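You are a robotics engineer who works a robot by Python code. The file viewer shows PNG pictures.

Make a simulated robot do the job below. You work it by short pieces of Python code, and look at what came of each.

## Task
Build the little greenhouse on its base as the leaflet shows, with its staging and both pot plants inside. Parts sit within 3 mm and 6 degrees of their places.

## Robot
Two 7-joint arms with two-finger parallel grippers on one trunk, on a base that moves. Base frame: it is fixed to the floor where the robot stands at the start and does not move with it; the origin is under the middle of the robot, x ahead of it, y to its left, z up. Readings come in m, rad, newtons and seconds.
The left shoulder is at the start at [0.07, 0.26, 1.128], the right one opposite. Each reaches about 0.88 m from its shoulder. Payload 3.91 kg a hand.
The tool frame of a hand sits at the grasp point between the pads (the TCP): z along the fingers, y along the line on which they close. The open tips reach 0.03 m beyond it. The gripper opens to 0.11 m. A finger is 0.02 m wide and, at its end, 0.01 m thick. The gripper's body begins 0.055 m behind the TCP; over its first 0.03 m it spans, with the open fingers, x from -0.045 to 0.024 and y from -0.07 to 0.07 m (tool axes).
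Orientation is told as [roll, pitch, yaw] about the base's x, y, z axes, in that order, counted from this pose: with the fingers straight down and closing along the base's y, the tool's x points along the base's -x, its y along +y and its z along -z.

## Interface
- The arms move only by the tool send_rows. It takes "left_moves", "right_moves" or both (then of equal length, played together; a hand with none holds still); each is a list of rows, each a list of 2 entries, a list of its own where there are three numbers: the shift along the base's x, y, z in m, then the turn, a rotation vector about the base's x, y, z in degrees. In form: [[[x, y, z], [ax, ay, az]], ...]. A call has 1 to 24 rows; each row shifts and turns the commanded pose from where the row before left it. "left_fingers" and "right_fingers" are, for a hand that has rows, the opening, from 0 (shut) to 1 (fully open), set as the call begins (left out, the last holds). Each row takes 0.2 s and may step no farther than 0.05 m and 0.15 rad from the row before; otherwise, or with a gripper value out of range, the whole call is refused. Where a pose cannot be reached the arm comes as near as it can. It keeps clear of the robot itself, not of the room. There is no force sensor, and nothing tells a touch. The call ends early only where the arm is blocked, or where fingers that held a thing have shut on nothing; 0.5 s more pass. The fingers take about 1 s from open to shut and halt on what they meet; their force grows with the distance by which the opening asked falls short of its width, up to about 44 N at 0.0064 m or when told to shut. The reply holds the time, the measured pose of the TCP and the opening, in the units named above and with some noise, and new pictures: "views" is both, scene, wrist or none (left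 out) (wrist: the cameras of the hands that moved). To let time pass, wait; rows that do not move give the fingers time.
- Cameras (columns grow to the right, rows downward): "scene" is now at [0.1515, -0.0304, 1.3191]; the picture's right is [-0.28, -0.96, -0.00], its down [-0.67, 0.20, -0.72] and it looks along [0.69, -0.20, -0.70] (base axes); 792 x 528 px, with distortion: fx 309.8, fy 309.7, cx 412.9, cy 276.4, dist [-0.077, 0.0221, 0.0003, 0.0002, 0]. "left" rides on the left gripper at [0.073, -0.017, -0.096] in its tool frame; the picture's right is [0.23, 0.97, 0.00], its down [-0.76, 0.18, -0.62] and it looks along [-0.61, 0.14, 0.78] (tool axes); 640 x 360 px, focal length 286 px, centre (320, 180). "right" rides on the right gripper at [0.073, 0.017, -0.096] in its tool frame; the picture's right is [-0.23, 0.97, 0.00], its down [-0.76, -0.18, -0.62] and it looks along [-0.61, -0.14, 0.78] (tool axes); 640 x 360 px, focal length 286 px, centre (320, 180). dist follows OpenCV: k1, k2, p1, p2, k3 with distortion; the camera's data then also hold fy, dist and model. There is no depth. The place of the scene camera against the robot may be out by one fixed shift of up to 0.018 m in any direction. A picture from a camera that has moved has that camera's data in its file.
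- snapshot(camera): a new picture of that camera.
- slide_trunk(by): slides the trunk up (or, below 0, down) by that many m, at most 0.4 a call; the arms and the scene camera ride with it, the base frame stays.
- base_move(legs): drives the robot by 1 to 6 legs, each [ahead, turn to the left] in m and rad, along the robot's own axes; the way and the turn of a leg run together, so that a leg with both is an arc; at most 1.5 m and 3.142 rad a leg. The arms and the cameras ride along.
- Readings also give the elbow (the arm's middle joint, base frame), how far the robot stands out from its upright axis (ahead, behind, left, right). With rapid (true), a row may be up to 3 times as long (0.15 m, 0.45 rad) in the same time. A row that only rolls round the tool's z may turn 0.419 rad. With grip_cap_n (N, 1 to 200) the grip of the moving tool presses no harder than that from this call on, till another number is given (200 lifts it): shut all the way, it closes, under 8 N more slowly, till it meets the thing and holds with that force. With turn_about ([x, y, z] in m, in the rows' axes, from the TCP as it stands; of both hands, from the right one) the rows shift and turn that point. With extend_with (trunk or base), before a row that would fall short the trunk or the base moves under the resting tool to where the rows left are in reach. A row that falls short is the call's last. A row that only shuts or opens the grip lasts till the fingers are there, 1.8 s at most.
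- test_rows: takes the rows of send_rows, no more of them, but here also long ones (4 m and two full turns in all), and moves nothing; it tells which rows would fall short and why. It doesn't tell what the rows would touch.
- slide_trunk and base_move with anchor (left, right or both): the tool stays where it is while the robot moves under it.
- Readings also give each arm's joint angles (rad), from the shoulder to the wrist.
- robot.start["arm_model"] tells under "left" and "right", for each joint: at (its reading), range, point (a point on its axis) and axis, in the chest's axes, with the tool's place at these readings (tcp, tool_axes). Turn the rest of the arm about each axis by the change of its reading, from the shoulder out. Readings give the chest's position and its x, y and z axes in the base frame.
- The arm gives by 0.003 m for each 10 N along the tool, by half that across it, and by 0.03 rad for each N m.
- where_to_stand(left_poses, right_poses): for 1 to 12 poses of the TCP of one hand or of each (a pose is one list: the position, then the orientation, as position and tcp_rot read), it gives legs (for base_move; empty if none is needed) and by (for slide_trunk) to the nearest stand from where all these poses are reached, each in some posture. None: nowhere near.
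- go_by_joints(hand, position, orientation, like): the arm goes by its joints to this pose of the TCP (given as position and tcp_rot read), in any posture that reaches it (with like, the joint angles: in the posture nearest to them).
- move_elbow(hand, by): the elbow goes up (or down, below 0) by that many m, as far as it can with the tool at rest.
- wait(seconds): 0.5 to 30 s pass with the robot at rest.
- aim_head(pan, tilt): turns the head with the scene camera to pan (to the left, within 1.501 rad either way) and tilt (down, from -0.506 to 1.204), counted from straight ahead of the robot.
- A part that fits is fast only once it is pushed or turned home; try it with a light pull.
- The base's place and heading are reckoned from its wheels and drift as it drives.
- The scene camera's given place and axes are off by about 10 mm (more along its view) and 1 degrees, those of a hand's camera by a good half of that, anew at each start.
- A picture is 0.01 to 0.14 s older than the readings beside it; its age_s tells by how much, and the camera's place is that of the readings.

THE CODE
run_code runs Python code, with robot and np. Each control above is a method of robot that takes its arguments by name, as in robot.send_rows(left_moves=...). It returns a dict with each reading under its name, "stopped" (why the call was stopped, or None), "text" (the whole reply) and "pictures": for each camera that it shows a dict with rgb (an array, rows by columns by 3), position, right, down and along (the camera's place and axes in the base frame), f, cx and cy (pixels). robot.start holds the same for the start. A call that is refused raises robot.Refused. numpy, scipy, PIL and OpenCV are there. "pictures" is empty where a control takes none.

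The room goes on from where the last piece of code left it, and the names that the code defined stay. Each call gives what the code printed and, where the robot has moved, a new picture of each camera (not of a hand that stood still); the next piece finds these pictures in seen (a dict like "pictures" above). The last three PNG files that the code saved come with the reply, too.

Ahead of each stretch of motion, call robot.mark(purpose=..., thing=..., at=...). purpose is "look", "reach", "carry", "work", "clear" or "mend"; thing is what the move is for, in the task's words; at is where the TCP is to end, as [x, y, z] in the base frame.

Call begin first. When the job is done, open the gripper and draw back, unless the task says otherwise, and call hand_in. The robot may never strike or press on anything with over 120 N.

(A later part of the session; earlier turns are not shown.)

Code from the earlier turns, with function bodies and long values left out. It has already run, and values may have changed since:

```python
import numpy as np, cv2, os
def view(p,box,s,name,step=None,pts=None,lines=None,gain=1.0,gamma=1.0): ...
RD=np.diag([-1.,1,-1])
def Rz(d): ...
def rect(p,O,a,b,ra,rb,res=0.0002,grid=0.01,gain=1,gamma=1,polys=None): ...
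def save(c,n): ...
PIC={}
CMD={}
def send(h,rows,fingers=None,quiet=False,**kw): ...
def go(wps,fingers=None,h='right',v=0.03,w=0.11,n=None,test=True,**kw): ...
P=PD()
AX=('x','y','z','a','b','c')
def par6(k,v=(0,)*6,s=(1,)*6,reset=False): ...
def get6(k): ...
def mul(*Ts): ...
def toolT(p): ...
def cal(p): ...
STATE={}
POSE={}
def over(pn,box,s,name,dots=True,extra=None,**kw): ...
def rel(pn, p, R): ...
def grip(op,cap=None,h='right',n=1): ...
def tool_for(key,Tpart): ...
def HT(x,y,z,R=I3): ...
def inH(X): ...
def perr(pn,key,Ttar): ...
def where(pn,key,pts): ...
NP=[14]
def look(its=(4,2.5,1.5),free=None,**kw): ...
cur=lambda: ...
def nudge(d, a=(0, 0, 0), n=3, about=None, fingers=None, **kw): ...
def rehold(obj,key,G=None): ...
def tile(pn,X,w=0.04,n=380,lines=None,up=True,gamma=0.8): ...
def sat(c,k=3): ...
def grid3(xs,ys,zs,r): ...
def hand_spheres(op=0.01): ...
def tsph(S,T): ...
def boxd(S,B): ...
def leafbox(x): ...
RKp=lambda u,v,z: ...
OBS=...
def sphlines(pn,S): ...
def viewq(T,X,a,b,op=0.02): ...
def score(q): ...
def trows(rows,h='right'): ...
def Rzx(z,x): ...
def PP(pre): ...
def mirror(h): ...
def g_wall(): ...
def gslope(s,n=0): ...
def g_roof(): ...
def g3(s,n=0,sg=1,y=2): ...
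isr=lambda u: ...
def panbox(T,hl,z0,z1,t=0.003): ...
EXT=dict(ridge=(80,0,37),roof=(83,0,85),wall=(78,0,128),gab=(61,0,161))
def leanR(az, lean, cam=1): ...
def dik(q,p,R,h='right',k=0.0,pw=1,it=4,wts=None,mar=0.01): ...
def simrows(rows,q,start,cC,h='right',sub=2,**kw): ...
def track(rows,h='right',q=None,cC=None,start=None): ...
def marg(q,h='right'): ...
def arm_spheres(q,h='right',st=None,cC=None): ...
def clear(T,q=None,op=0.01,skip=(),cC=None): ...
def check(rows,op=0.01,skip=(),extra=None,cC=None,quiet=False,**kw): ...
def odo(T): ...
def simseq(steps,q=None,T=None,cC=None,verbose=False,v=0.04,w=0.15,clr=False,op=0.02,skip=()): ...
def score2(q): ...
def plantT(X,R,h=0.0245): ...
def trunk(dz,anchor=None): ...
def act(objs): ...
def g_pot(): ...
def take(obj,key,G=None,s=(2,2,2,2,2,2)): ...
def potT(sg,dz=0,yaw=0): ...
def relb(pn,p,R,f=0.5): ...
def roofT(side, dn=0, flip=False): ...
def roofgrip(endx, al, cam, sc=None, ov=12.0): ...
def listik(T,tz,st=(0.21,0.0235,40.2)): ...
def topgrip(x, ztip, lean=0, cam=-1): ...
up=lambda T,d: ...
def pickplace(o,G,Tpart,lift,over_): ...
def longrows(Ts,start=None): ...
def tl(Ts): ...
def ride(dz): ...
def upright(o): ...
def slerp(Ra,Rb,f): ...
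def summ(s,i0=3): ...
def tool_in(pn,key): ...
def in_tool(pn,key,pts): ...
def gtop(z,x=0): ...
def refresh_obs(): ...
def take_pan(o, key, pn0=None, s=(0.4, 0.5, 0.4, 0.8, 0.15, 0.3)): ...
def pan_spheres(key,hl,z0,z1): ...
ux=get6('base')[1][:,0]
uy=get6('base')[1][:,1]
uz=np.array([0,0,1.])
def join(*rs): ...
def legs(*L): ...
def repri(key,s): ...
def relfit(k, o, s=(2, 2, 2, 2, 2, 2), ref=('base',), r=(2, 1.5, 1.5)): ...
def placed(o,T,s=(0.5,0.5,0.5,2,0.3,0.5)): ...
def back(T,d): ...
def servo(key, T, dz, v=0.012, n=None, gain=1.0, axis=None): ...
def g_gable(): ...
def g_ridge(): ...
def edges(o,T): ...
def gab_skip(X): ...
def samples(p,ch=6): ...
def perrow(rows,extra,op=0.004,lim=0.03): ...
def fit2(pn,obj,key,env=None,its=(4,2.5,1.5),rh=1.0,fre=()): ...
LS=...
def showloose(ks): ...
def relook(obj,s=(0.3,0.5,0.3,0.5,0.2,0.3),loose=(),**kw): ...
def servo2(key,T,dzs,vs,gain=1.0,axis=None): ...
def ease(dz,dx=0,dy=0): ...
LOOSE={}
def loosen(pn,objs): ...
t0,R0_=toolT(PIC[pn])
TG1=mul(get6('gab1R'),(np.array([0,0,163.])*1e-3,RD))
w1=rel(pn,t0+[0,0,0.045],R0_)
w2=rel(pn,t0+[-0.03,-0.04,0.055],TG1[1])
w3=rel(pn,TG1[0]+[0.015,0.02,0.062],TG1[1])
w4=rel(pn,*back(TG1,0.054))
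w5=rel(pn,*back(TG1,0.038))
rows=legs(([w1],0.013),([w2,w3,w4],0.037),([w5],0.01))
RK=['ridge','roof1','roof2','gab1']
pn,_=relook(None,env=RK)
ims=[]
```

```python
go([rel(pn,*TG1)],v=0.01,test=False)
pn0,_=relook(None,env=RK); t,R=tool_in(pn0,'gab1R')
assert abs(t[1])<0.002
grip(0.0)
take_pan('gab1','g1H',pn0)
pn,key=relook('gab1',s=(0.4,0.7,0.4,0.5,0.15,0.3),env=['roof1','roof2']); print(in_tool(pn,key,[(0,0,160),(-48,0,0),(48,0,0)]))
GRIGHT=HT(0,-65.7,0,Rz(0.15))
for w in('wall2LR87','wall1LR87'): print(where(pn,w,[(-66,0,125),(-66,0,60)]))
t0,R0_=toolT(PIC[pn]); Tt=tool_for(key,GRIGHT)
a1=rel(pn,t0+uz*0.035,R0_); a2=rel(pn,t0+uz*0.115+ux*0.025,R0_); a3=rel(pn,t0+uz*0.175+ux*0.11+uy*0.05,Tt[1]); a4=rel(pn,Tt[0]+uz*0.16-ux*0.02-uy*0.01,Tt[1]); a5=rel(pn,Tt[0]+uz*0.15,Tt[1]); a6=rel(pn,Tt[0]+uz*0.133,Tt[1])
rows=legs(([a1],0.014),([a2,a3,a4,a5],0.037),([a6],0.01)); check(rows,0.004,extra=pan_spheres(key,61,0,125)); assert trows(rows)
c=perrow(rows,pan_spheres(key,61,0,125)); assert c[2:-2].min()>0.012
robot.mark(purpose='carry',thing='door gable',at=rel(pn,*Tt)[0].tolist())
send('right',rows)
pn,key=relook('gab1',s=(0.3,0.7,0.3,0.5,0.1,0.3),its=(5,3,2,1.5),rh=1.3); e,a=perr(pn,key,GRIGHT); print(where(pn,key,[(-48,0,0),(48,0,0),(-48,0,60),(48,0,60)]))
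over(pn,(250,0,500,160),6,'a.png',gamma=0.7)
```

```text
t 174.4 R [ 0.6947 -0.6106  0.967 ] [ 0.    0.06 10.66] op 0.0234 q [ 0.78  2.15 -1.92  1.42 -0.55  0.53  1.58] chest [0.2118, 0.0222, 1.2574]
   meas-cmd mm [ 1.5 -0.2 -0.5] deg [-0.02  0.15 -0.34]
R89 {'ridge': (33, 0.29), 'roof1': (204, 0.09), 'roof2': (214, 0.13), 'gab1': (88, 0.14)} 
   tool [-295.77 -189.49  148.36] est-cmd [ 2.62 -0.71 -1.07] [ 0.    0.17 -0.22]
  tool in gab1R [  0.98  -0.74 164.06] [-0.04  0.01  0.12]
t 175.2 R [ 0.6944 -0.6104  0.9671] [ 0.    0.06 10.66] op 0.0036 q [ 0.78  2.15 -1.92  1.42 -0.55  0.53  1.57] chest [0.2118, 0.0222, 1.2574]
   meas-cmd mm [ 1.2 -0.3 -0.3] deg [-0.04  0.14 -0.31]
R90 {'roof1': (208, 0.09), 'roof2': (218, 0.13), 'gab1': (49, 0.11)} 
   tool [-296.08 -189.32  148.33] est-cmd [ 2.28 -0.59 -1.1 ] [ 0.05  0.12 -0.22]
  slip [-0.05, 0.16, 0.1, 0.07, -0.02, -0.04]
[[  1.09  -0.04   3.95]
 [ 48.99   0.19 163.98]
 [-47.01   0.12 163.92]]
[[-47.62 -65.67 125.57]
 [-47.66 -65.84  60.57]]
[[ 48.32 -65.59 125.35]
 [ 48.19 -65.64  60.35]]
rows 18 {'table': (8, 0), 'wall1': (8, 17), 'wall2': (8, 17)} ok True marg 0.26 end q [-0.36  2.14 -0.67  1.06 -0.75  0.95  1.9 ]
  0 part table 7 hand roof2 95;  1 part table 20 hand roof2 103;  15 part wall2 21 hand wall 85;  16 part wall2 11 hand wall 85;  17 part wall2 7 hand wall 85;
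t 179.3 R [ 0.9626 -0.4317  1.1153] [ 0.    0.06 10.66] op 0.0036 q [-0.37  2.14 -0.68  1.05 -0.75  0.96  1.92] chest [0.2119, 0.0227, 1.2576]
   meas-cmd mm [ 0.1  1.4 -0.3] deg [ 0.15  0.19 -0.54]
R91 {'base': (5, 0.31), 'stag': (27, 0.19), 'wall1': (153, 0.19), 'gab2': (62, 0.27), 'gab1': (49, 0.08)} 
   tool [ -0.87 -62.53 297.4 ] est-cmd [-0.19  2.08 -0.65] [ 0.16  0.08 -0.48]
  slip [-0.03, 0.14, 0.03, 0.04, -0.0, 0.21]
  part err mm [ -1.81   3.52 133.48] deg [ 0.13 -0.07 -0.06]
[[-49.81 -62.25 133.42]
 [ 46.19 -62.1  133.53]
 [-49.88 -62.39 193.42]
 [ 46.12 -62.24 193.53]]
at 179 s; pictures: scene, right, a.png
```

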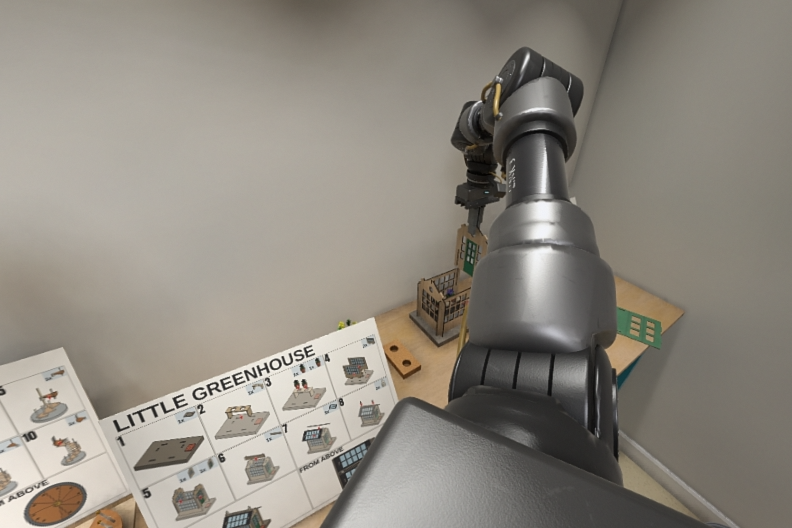

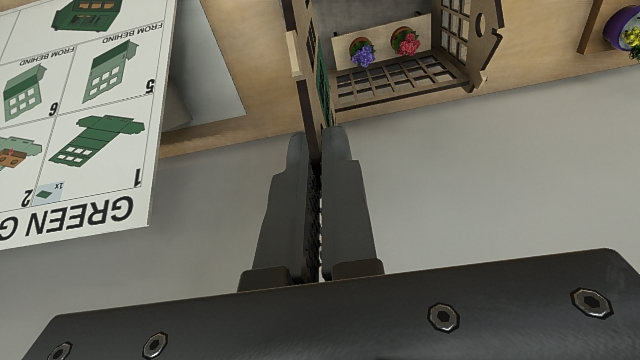

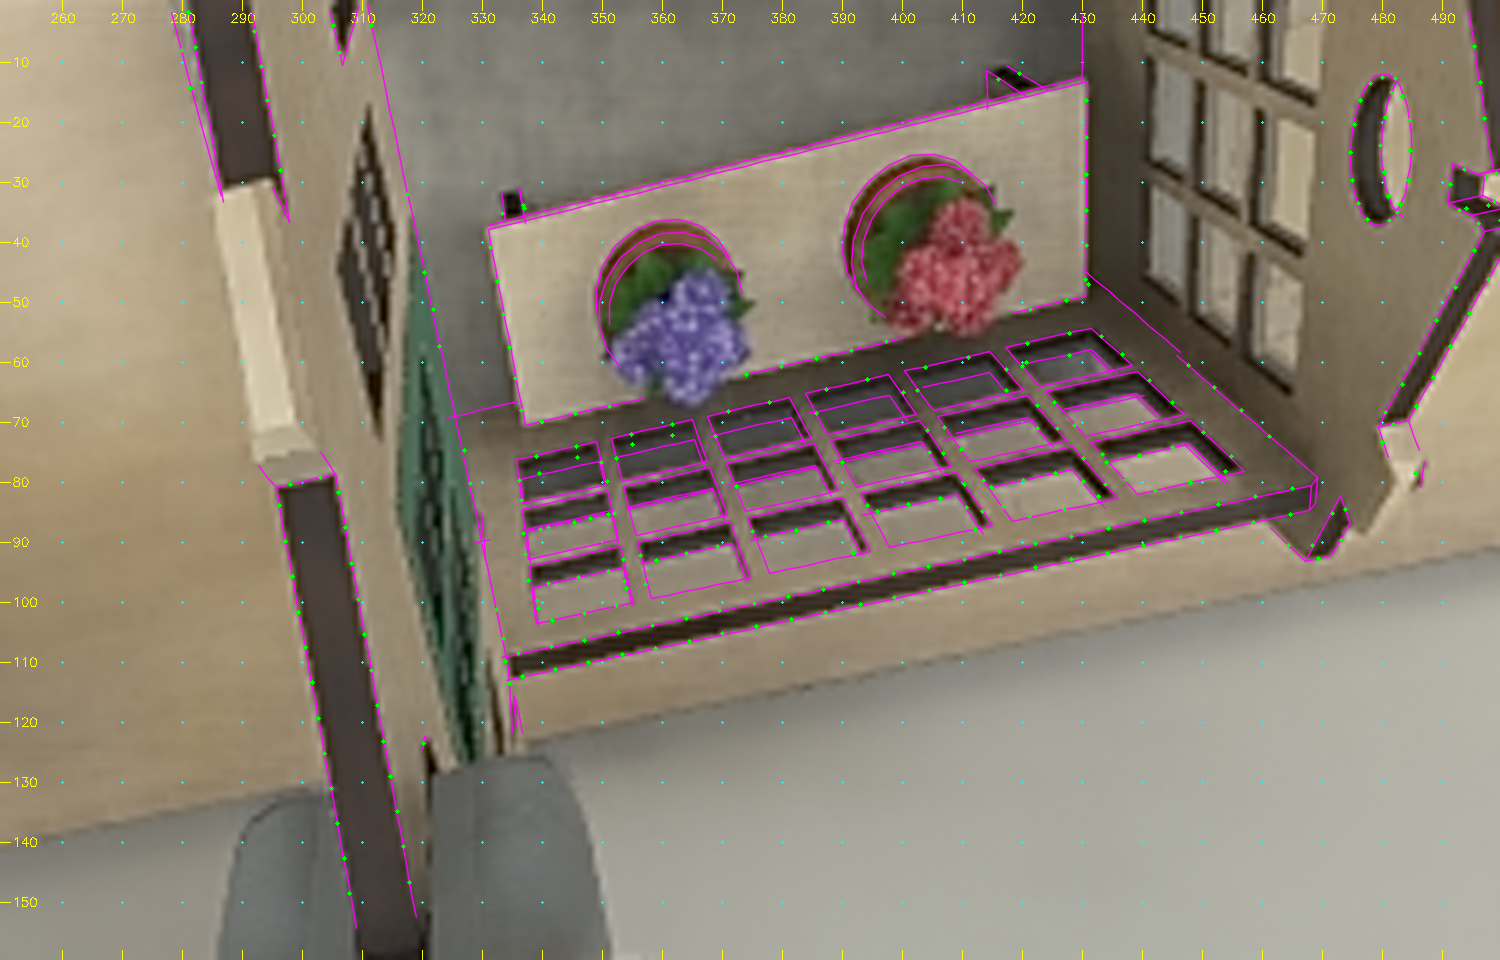

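```python
def adopt(o,k):
    T=POSE[k](None); n=o+'P%d'%NP[0]; par6(n,s=(0,)*6,reset=True); POSE[n]=lambda p:T; STATE[o]=n; return n
for o in('wall1','wall2'): PIC[pn]['state'][o]=adopt(o,o+'LR87')
fit2(pn,'gab1',key,its=(2,1.5)); perr(pn,key,GRIGHT)
servo(key,GRIGHT,128.5,n=3,gain=0.85)
pn,key=relook('gab1',s=(0.1,0.2,0.1,0.1,0.05,0.1)); e,a=perr(pn,key,GRIGHT)
```

```text
R91 {'base': (3, 0.18), 'stag': (28, 0.33), 'wall1': (156, 0.25), 'gab2': (61, 0.22), 'gab1': (49, 0.07)} 
   tool [ -1.2  -62.54 297.45] est-cmd [-0.51  2.01 -0.6 ] [ 0.15  0.06 -0.58]
  part err mm [ -2.1    3.49 133.53] deg [ 0.12 -0.08 -0.15]
t 180.2 R [ 0.9649 -0.4344  1.1113] [ 0.    0.29 11.34] op 0.0036 q [-0.39  2.13 -0.67  1.03 -0.74  0.97  1.91] chest [0.2119, 0.0222, 1.2576]
   meas-cmd mm [ 0.1  0.8 -0.2] deg [ 0.22  0.29 -0.07]
R92 {'stag': (32, 0.54), 'wall1': (157, 0.23), 'gab2': (63, 0.16), 'gab1': (54, 0.11)} 
   tool [  0.86 -65.99 292.61] est-cmd [-0.28  1.26 -0.42] [ 0.35  0.09 -0.16]
  slip [0.01, -0.05, 0.0, -0.02, 0.01, 0.02]
  part err mm [ -0.2    0.27 128.68] deg [ 0.2  -0.01  0.42]
at 180 s; pictures: scene, right
```

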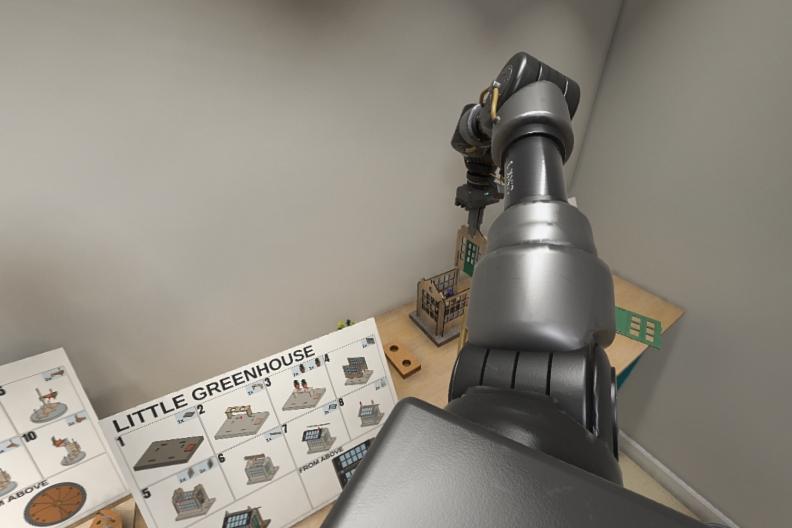

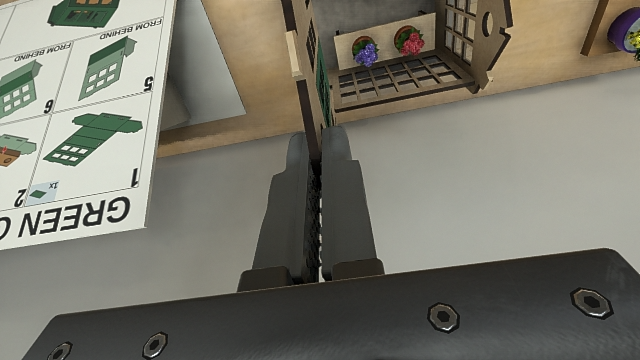

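```python
servo(key,GRIGHT,70,v=0.007,gain=0.6)
pn,key=relook('gab1'); e,a=perr(pn,key,GRIGHT); print(where(pn,key,[(-48,0,0),(48,0,0),(-48,0,60),(48,0,60)]))
over(pn,(250,0,600,200),4.5,'a.png',gamma=0.7)
```

```text
t 182.6 R [ 0.9663 -0.4342  1.0526] [ 0.06  0.23 10.77] op 0.0036 q [-0.46  2.04 -0.59  1.04 -0.71  0.86  1.94] chest [0.2118, 0.0223, 1.2576]
   meas-cmd mm [ 1.5  0.8 -0.1] deg [ 0.27  0.27 -0.34]
R93 {'base': (13, 0.29), 'stag': (37, 1.07), 'wall1': (216, 0.27), 'wall2': (6, 3.19), 'gab2': (74, 0.2), 'gab1': (49, 0.09)} 
   tool [  1.73 -64.93 232.95] est-cmd [ 0.26  2.26 -1.39] [ 0.28  0.03 -0.43]
  slip [-0.03, -0.05, -0.01, -0.02, -0.0, -0.0]
  part err mm [ 0.75  0.7  69.01] deg [-0.02 -0.06 -0.12]
[[-47.25 -65.02  68.96]
 [ 48.75 -64.97  69.06]
 [-47.31 -65.01 128.96]
 [ 48.69 -64.95 129.06]]
at 183 s; pictures: scene, right, a.png
```

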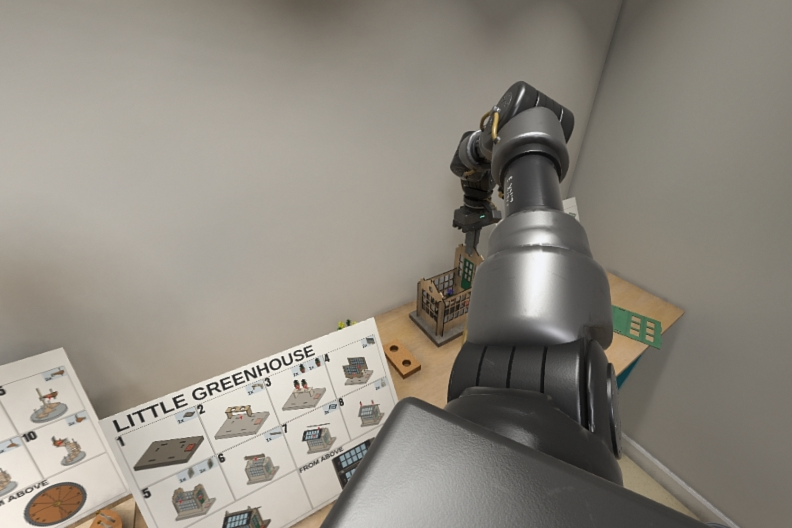

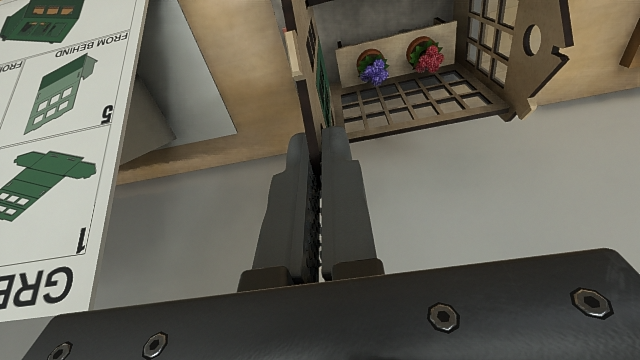

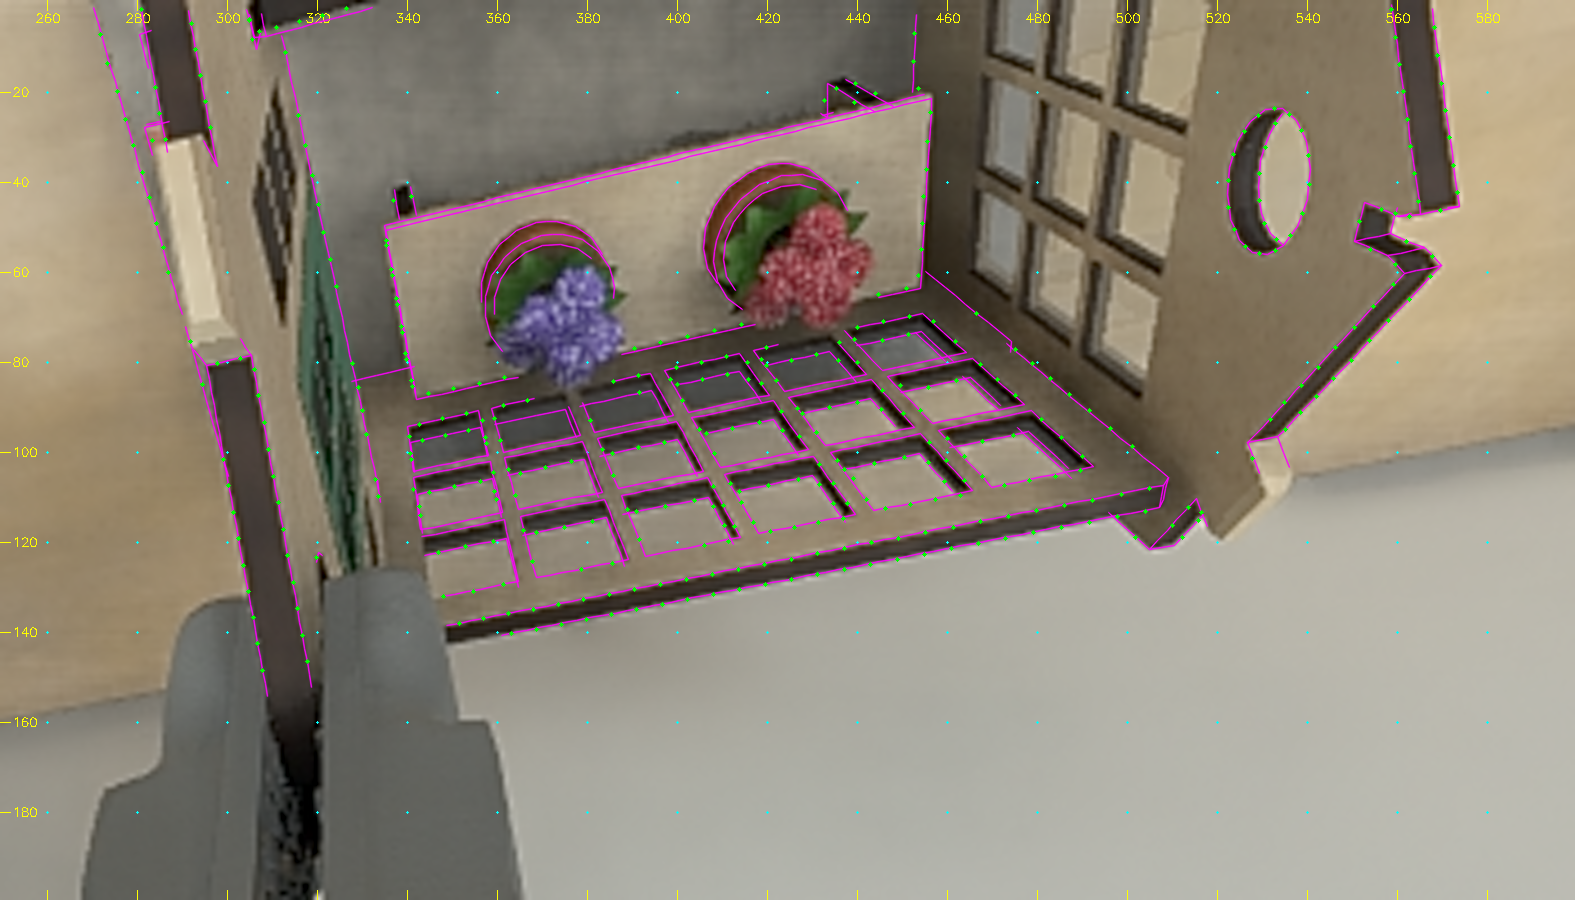

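```python
servo2(key,GRIGHT,[66.5,45],[0.002,0.006],gain=0.9)
pn,key=relook('gab1'); e,a=perr(pn,key,GRIGHT)
if e[2]<47 and np.abs(e[:2]).max()<1.5:
    servo2(key,GRIGHT,[2.5],[0.007],gain=0.6)
    pn,key=relook('gab1'); e,a=perr(pn,key,GRIGHT)
over(pn,(250,0,640,260),4,'a.png',gamma=0.7)
```

```text
t 184.2 R [ 0.9657 -0.4358  1.0279] [ 0.17  0.17 10.71] op 0.0036 q [-0.5   2.   -0.56  1.04 -0.69  0.83  1.95] chest [0.2119, 0.0223, 1.2576]
   meas-cmd mm [ 1.1  0.1 -0.6] deg [ 0.46  0.25 -0.47]
R94 {'base': (22, 0.33), 'stag': (39, 0.57), 'wall1': (265, 0.27), 'wall2': (21, 1.06), 'gab2': (87, 0.54), 'gab1': (50, 0.11)} 
   tool [  1.28 -65.84 209.67] est-cmd [ 0.38  2.04 -0.66] [ 0.2   0.05 -0.41]
  slip [-0.01, 0.05, 0.02, 0.02, 0.01, 0.0]
  part err mm [ 0.05 -0.31 45.75] deg [-0.05  0.03  0.01]
t 186.1 R [ 0.9642 -0.4354  0.9868] [-0.57 -0.17 10.71] op 0.0036 q [-0.58  1.94 -0.48  1.04 -0.65  0.75  1.97] chest [0.2119, 0.0226, 1.2576]
   meas-cmd mm [-0.2  0.7  0.6] deg [-0.15 -0.19 -0.44]
R95 {'base': (46, 0.48), 'stag': (51, 0.4), 'wall1': (371, 0.13), 'wall2': (71, 0.18), 'gab2': (28, 1.19), 'gab1': (53, 0.09)} 
   tool [  1.86 -65.28 166.02] est-cmd [ 0.96  2.62 -1.05] [-0.27  0.08 -0.3 ]
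  slip [-0.03, 0.27, 0.02, 0.1, 0.01, -0.01]
  part err mm [ 0.32 -0.7   2.14] deg [-0.39  0.14  0.1 ]
at 186 s; pictures: scene, right, a.png
```

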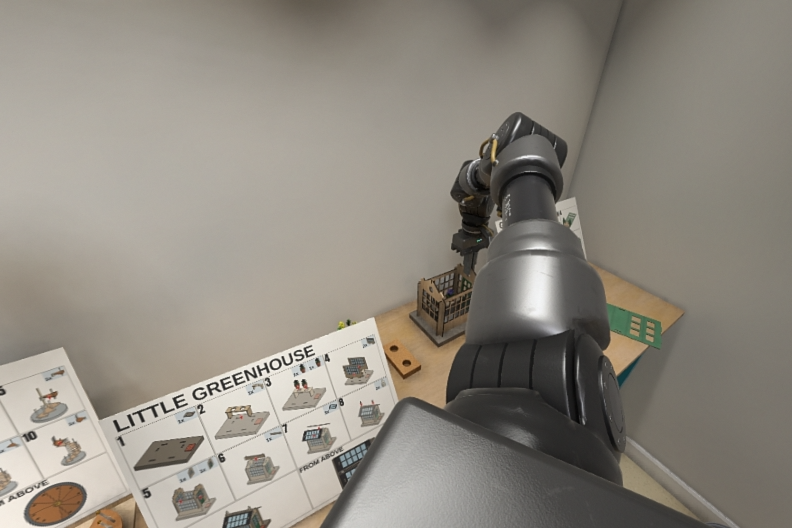

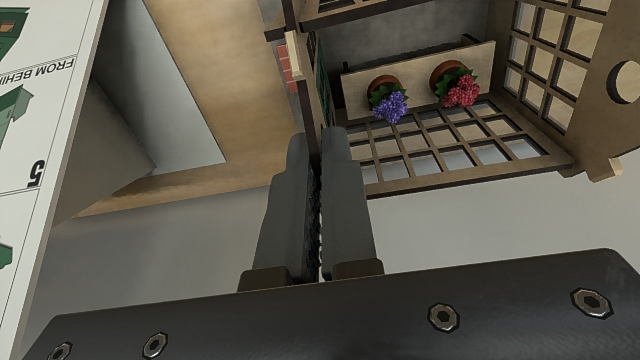

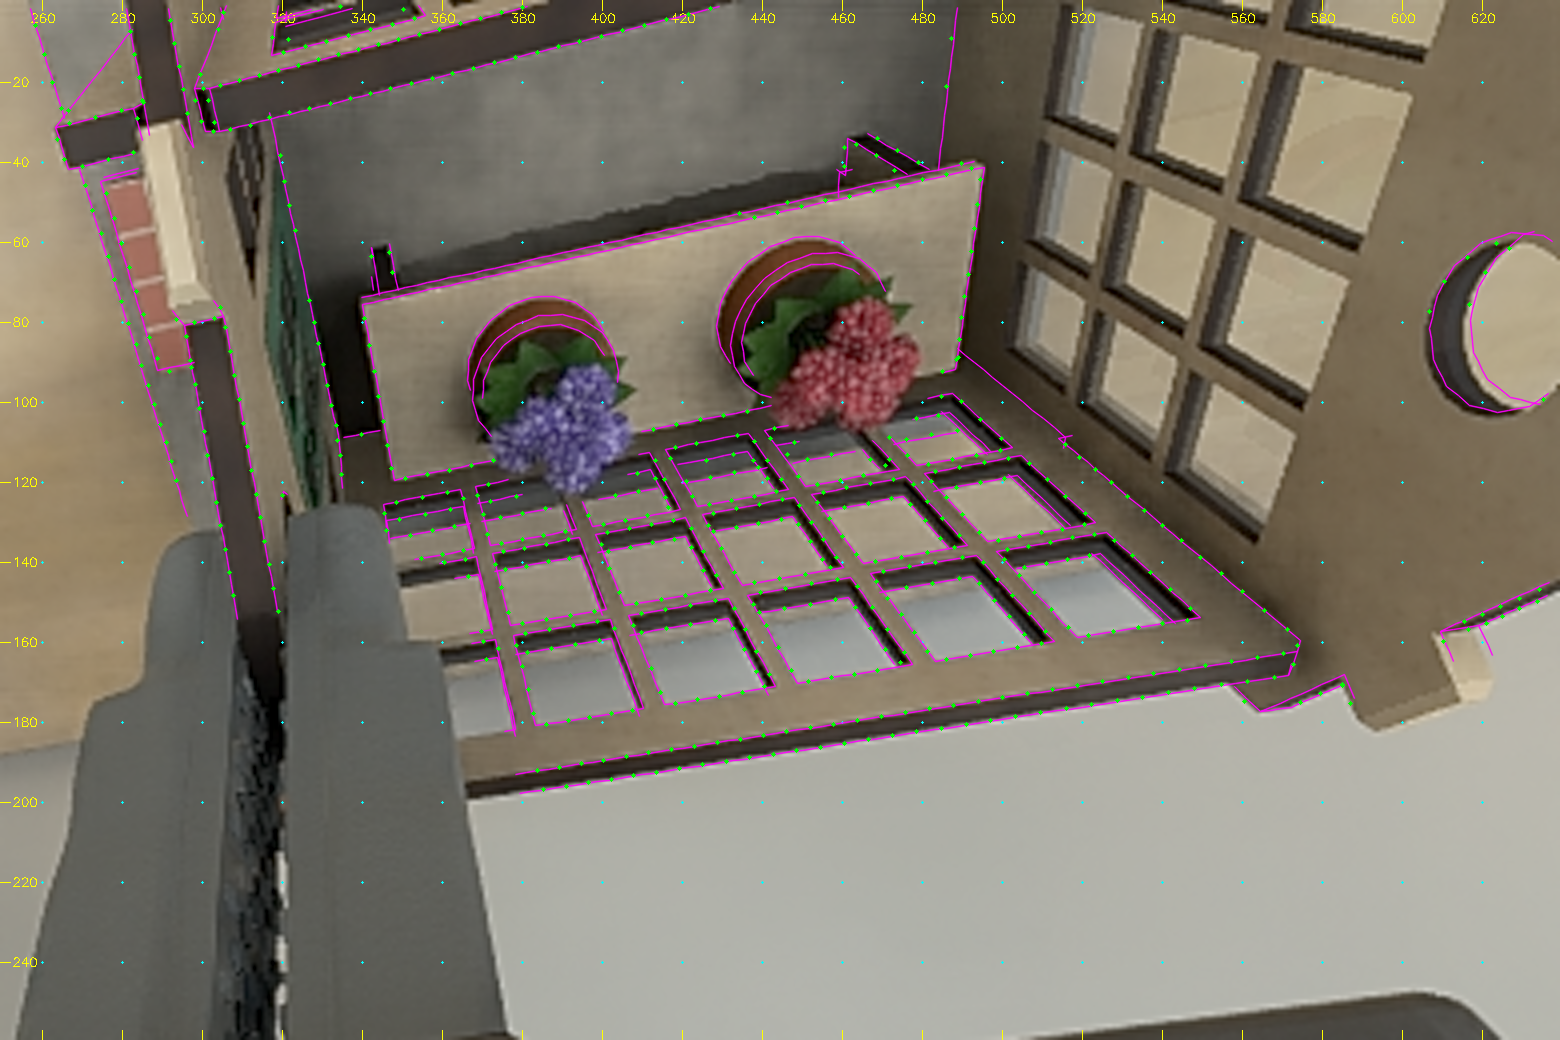

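```python
robot.mark(purpose='work',thing='door gable',at=(CMD['right'][0]-[0,0,0.002]).tolist())
nudge((0,0,-8.5),n=4)
pn,key=relook('gab1'); e,a=perr(pn,key,GRIGHT)
ov=(odo(toolT(PIC[pn]))[0]-CMD['right'][0])[2]*1e3
ease(ov+1.8)
pn,key=relook('gab1'); e,a=perr(pn,key,GRIGHT)
```

```text
t 187.0 R [ 0.964  -0.4336  0.9841] [-0.74  0.   10.66] op 0.0036 q [-0.63  1.94 -0.45  1.02 -0.64  0.76  1.98] chest [0.2091, 0.0247, 1.257]
   meas-cmd mm [-0.5  2.8  6.1] deg [-0.34 -0.05 -0.47]
R96 {'base': (48, 0.26), 'stag': (62, 0.54), 'wall1': (375, 0.2), 'wall2': (72, 0.19), 'gab2': (27, 1.49), 'gab1': (54, 0.11)} 
   tool [  1.8  -64.94 163.88] est-cmd [0.83 2.95 5.31] [-0.44  0.07 -0.39]
  slip [-0.04, -0.01, 0.04, 0.0, 0.01, -0.01]
  part err mm [ 0.14 -0.84  0.04] deg [-0.55  0.18  0.  ]
t 188.2 R [ 0.9648 -0.4363  0.9829] [-0.4   0.06 10.83] op 0.0036 q [-0.61  1.94 -0.46  1.03 -0.65  0.75  1.97] chest [0.2106, 0.0242, 1.2581]
   meas-cmd mm [-0.2  0.9 -0.8] deg [-0.12  0.02 -0.37]
R97 {'base': (47, 0.26), 'stag': (62, 0.5), 'wall1': (372, 0.16), 'wall2': (73, 0.13), 'gab2': (33, 1.57), 'gab1': (55, 0.1)} 
   tool [  1.8  -65.27 164.07] est-cmd [ 0.89  2.62 -1.62] [-0.28  0.08 -0.35]
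  slip [-0.03, -0.05, 0.04, -0.02, 0.01, 0.0]
  part err mm [ 0.17 -0.78  0.26] deg [-0.42  0.17  0.04]
at 188 s; pictures: scene
```

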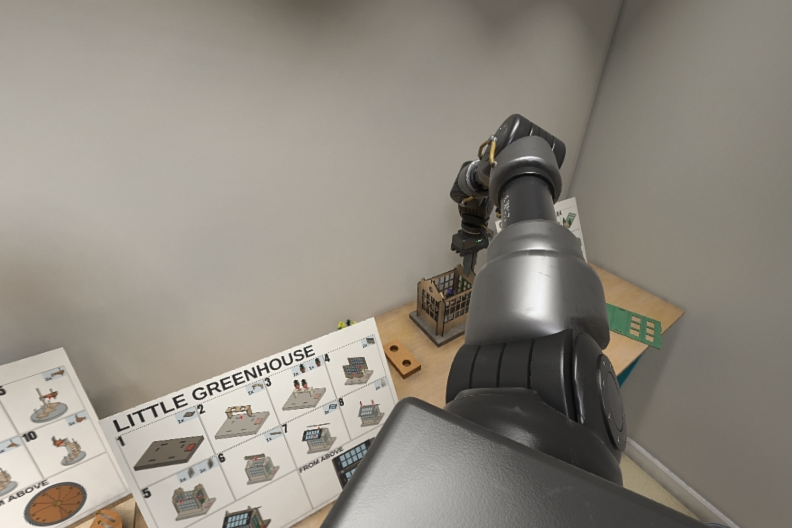

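```python
robot.mark(purpose='clear',thing='door gable',at=(CMD['right'][0]+[0,0,0.045]).tolist())
grip(0.024)
placed('gab1',HT(0,-66,0),s=(1,0.5,0.5,0.5,0.2,0.5)); P['gab1P.a']=-0.3; P['gab1P.y']=-0.4
pn,_=relook(None,loose=['wall1','wall2','gab2'],fre=['gab1P.'],its=(3,2,1.5,1.0)); perr(pn,'gab1P',HT(0,-66,0)); over(pn,(250,0,640,260),4,'a.png',gamma=0.7)
for o in('wall1','wall2','gab2'): adopt(o,LOOSE[o])
for o in('gab1','gab2'): print(o,where(pn,STATE[o],[(0,0,0),(0,0,160)]))
refresh_obs()
ims=[]
for k,sg in [('R78',-1),('R79',-1),('R80',-1),('R89',-1),('R90',-1),('R11',1),('R12',1),('R1',1)]:
    t,R=get6('ridgeR'); L=g_ridge()[0][0]
    ims.append(rect(cal(k),t+R[:,1]*0.002*sg,R[:,0],R[:,2],(0.035,0.09),(-0.005,0.042),res=0.00013,grid=0.01,gamma=0.5,polys=[np.r_[l,l[:1]]*1e-3 for l in L]))
save(np.vstack([np.hstack(ims[:4]),np.hstack(ims[4:])]),'b.png')
```

```text
t 189.0 R [ 0.966  -0.4349  0.984 ] [-0.4   0.06 10.83] op 0.0237 q [-0.61  1.94 -0.46  1.03 -0.65  0.76  1.97] chest [0.2107, 0.0242, 1.2582]
   meas-cmd mm [0.7 1.8 0.3] deg [-0.09  0.03 -0.36]
R98 {'base': (48, 0.28), 'stag': (53, 0.38), 'wall1': (334, 0.09), 'wall2': (71, 0.14), 'gab1': (93, 0.13), 'gab2': (38, 0.16)} 
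   tool [  1.74 -65.61 164.84] est-cmd [ 0.9   2.27 -0.84] [-0.21  0.04 -0.51]
   wall1LR98. [-0.13, -0.0, 0.2, -0.16, -0.05, -0.2]
   wall2LR98. [0.03, -0.1, 0.0, 0.13, -0.04, -0.16]
   gab2LR98. [0.33, 0.13, 0.03, 0.09, 0.11, 0.02]
  part err mm [ 0.22 -0.1   0.17] deg [-0.17  0.04  0.06]
gab1 [[  0.22 -66.1    0.17]
 [  0.34 -65.62 160.17]]
gab2 [[ -0.03  66.64   0.34]
 [  0.36  66.65 160.34]]
at 189 s; pictures: scene, right, a.png, b.png
```

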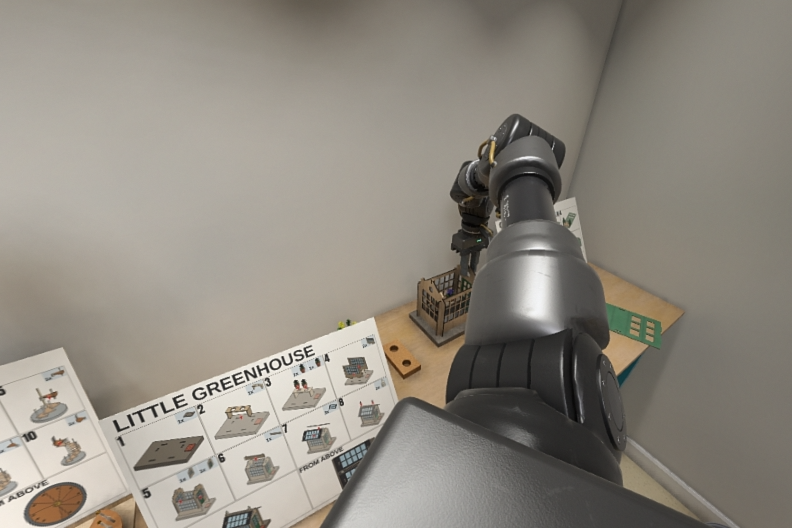

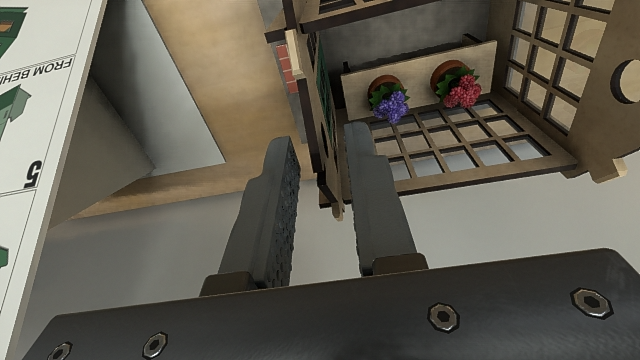

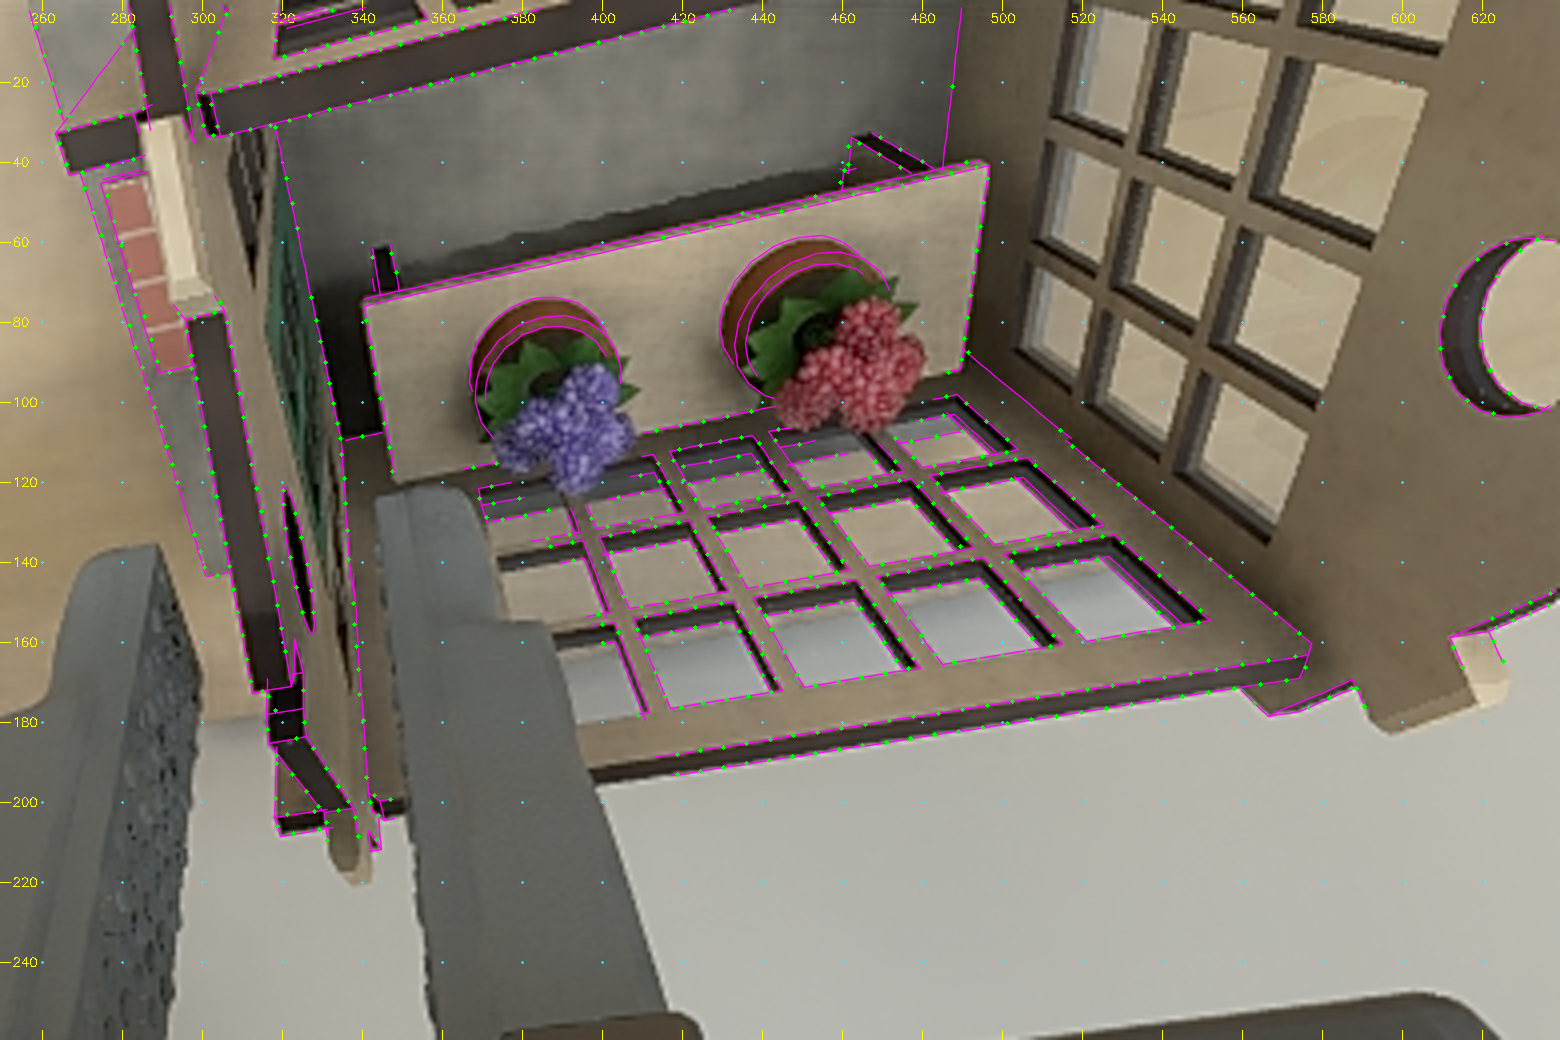

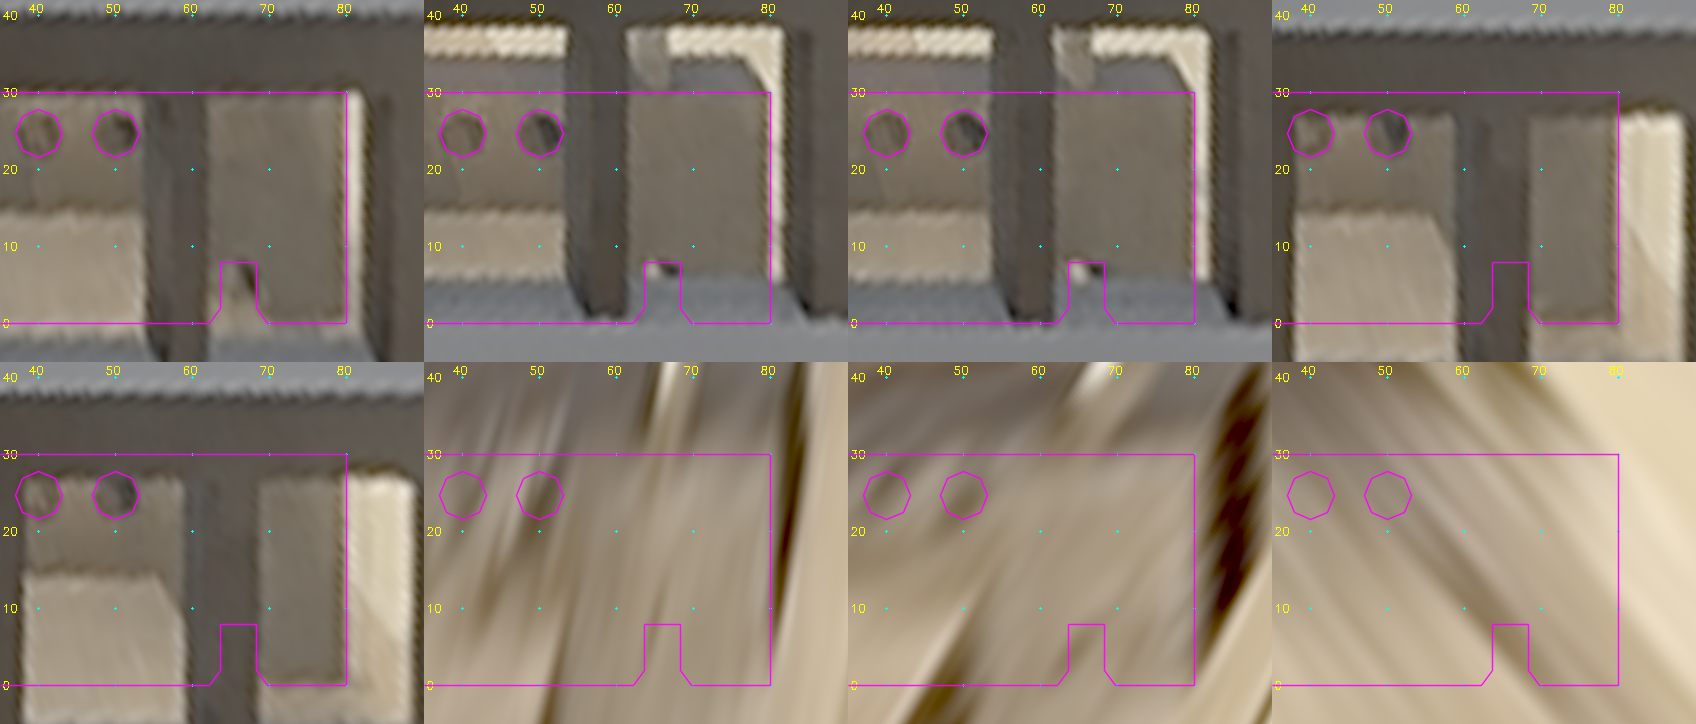

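```python
EXT.update({'roof':(83,0,86.3),'ridge':(80,0,30)}); refresh_obs()
Tr=get6('roof1R'); OBS['rack']=(Tr[0]+Tr[1]@np.array([0,-0.0625,0.007]),Tr[1],np.array([0.057,0.11,0.0075]))
pn=cur(); t0,R0_=toolT(PIC[pn])
TD=mul(get6('ridgeR'),(np.array([0,0,47.8])*1e-3,RD))
w1=rel(pn,t0+[0,0,0.045],R0_); w2=rel(pn,t0+[-0.07,-0.01,0.05],TD[1]); w3=rel(pn,TD[0]+uz*0.11+uy*0.02+ux*0.03,TD[1]); w4=rel(pn,TD[0]+uz*0.075+uy*0.012,TD[1]); w5=rel(pn,TD[0]+uz*0.02+uy*0.002,TD[1])
rows=legs(([w1],0.013),([w2,w3,w4],0.037),([w5],0.011)); check(rows,0.015); assert trows(rows); perrow(rows,None,0.015)
go([w1],v=0.013)
robot.mark(purpose='reach',thing='ridge',at=rel(pn,*TD)[0].tolist())
send('right',legs(([w2,w3,w4],0.037),([w5],0.011)),0.015)
RK=['ridge','roof1','roof2']
pn,_=relook(None,env=RK,its=(6,4,2.5,1.5)); tool_in(pn,'ridgeR'); over(pn,(0,0,420,300),3.5,'a.png',gamma=0.6)
```

```text
rows 21 {'table': (40, 20), 'ridge': (11, 20), 'roof1': (-4, 20), 'roof2': (27, 20), 'wall1': (38, 0), 'wall2': (38, 0), 'gab1': (1, 0), 'rack': (23, 20)} ok True marg 0.37 end q [ 0.59  2.01 -1.96  1.91 -0.23  0.03  1.91]
  0 part  9000 hand gab1 0;  1 part  9000 hand gab1 1;  2 part  9000 hand gab1 4;  3 part  9000 hand gab1 14;  4 part  9000 hand gab1 19;  5 part  9000 hand gab1 21;  6 part  9000 hand gab1 21;  13 part  9000 hand roof1 28;  14 part  9000 hand roof1 18;  15 part  9000 hand roof1 15;  16 part  9000 hand roof1 7;  17 part  9000 hand roof1 1;  18 part  9000 hand roof1 -1;  19 part  9000 hand roof1 -2;  20 part  9000 hand roof1 -3;
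t 190.3 R [ 0.965  -0.4356  1.0279] [-0.4   0.06 10.83] op 0.0237 q [-0.49  2.01 -0.58  1.05 -0.65  0.82  1.98] chest [0.2114, 0.0236, 1.257]
   meas-cmd mm [ 0.5  0.  -0.7] deg [-0.09  0.01 -0.4 ]
t 194.1 R [ 0.6627 -0.4584  0.8695] [ 0.17  0.4  11.17] op 0.0147 q [ 0.52  2.   -1.93  1.92 -0.19  0.03  1.93] chest [0.2109, 0.0249, 1.2578]
   meas-cmd mm [-2.2  1.1 -1.1] deg [-0.24  0.42 -0.04]
R99 {'ridge': (40, 0.13), 'roof1': (161, 0.15), 'roof2': (233, 0.12)} 
   tool [-299.19  -33.26   51.3 ] est-cmd [-1.15  0.03 -1.59] [-0.1   0.32  0.09]
  tool in ridgeR [-2.44  0.25 67.05] [0.16 0.25 0.59]
at 194 s; pictures: scene, right, a.png
```

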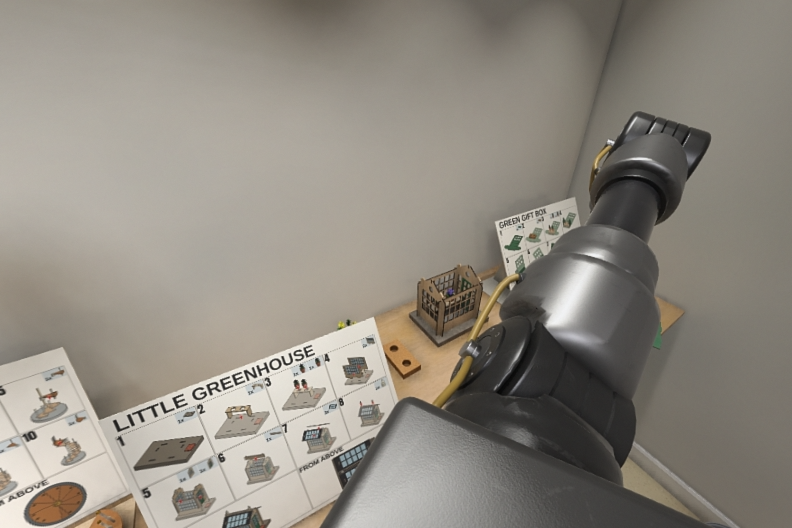

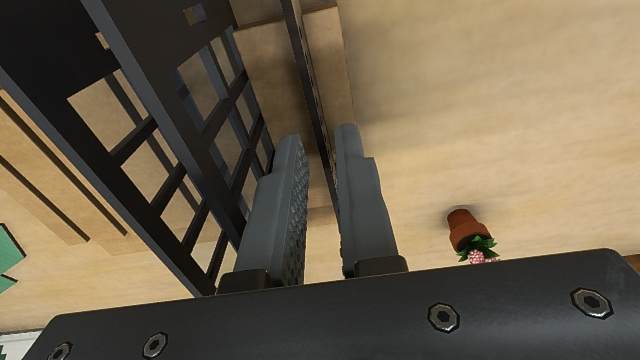

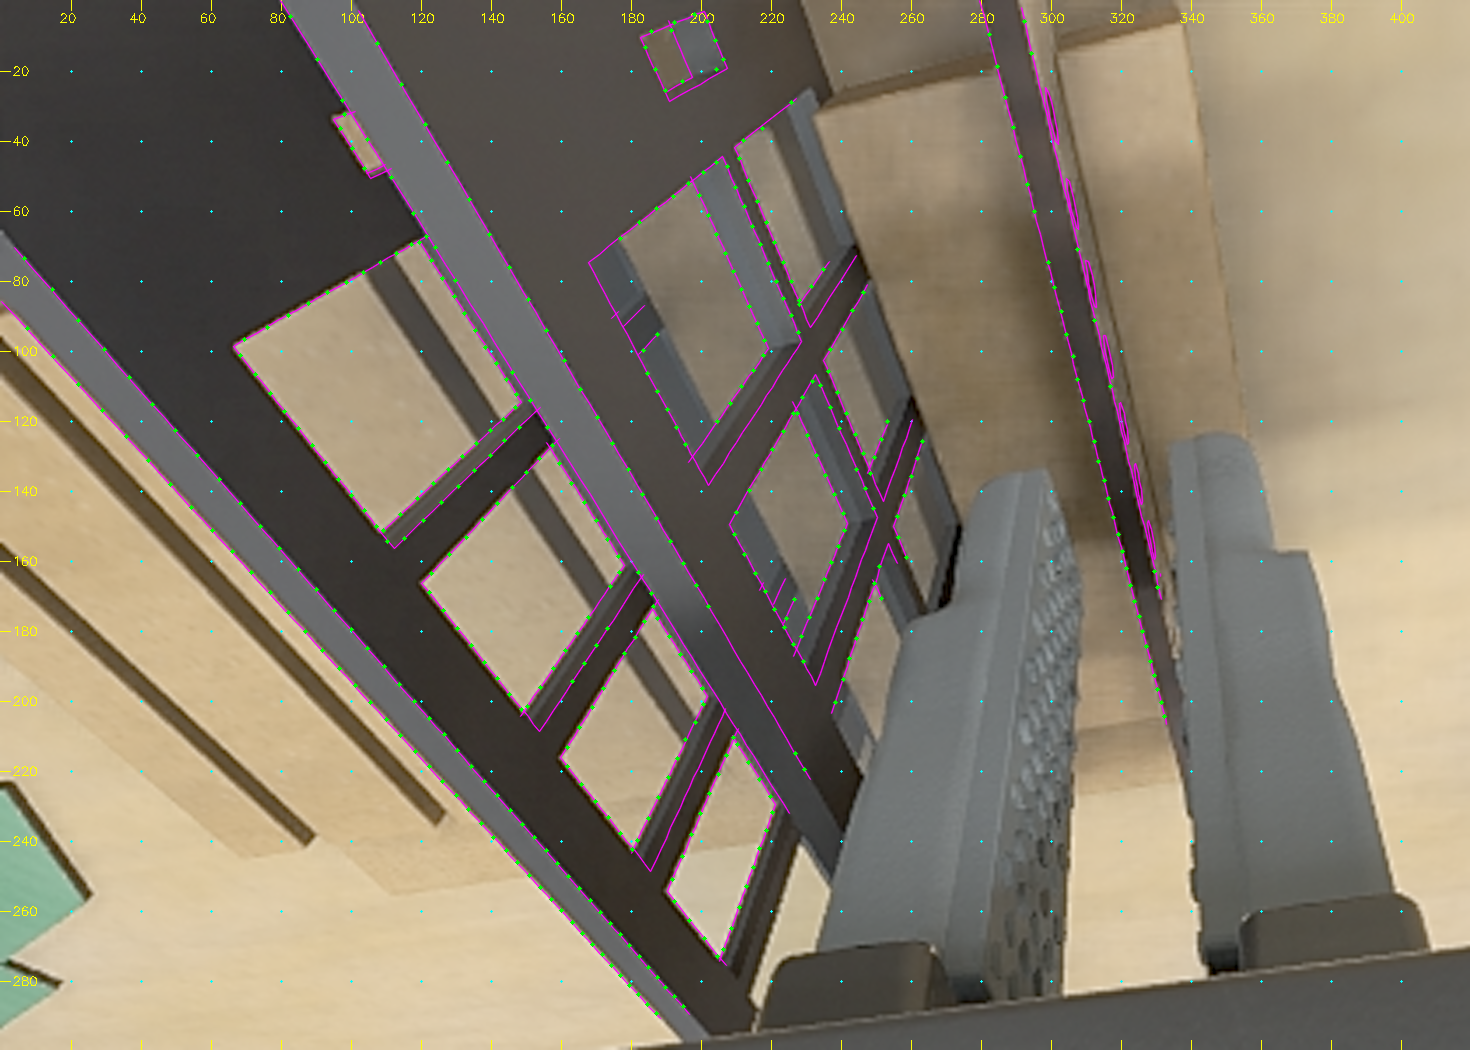

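```python
go([rel(pn,TD[0]-ux*0.0004,TD[1])],v=0.007,test=False)
pn0,_=relook(None,env=RK); t,R=tool_in(pn0,'ridgeR')
assert abs(t[1])<0.0018
grip(0.0)
take_pan('ridge','rdH',pn0)
pn,key=relook('ridge',s=(0.4,0.4,0.4,1.0,0.15,0.3),env=['roof1','roof2']); print(in_tool(pn,key,[(0,0,30),(-66,0,0),(66,0,0)]))
print(in_tool(pn,'ridgeR',[(0,0,30),(-66,0,0),(66,0,0)]))
over(pn,(200,0,400,200),5,'a.png',gamma=0.6)
```

```text
t 195.2 R [ 0.667  -0.4567  0.8511] [ 0.23  0.06 10.2 ] op 0.0147 q [ 0.54  1.94 -1.97  1.88 -0.16  0.01  1.95] chest [0.2111, 0.0248, 1.2578]
   meas-cmd mm [-0.3  2.2 -0.9] deg [-0.07  0.39 -0.37]
R100 {'ridge': (35, 0.13), 'roof1': (226, 0.13), 'roof2': (164, 0.12)} 
   tool [-295.78  -33.12   31.69] est-cmd [ 0.13  0.61 -1.95] [ 0.03  0.32 -0.33]
  tool in ridgeR [ 0.97  0.33 47.44] [ 0.12 -0.03 -0.41]
t 195.8 R [ 0.6682 -0.4567  0.8499] [ 0.17 -0.06 10.26] op 0.0027 q [ 0.54  1.94 -1.96  1.88 -0.17  0.01  1.95] chest [0.2112, 0.0246, 1.2578]
   meas-cmd mm [ 0.8  2.6 -1.7] deg [-0.07  0.35 -0.35]
R101 {'roof1': (254, 0.14), 'roof2': (167, 0.13), 'ridge': (23, 0.21)} 
   tool [-294.93  -32.89   31.4 ] est-cmd [ 0.92  1.   -2.24] [-0.02  0.32 -0.28]
  slip [-0.03, -0.1, -0.08, 0.01, -0.0, 0.22]
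[[  1.01  -0.11  17.52]
 [ 67.02  -0.35  47.49]
 [-64.98   0.15  47.55]]
[[  1.82  -0.59  17.15]
 [ 67.83  -1.06  47.12]
 [-64.17  -0.21  47.17]]
at 196 s; pictures: scene, right, a.png
```

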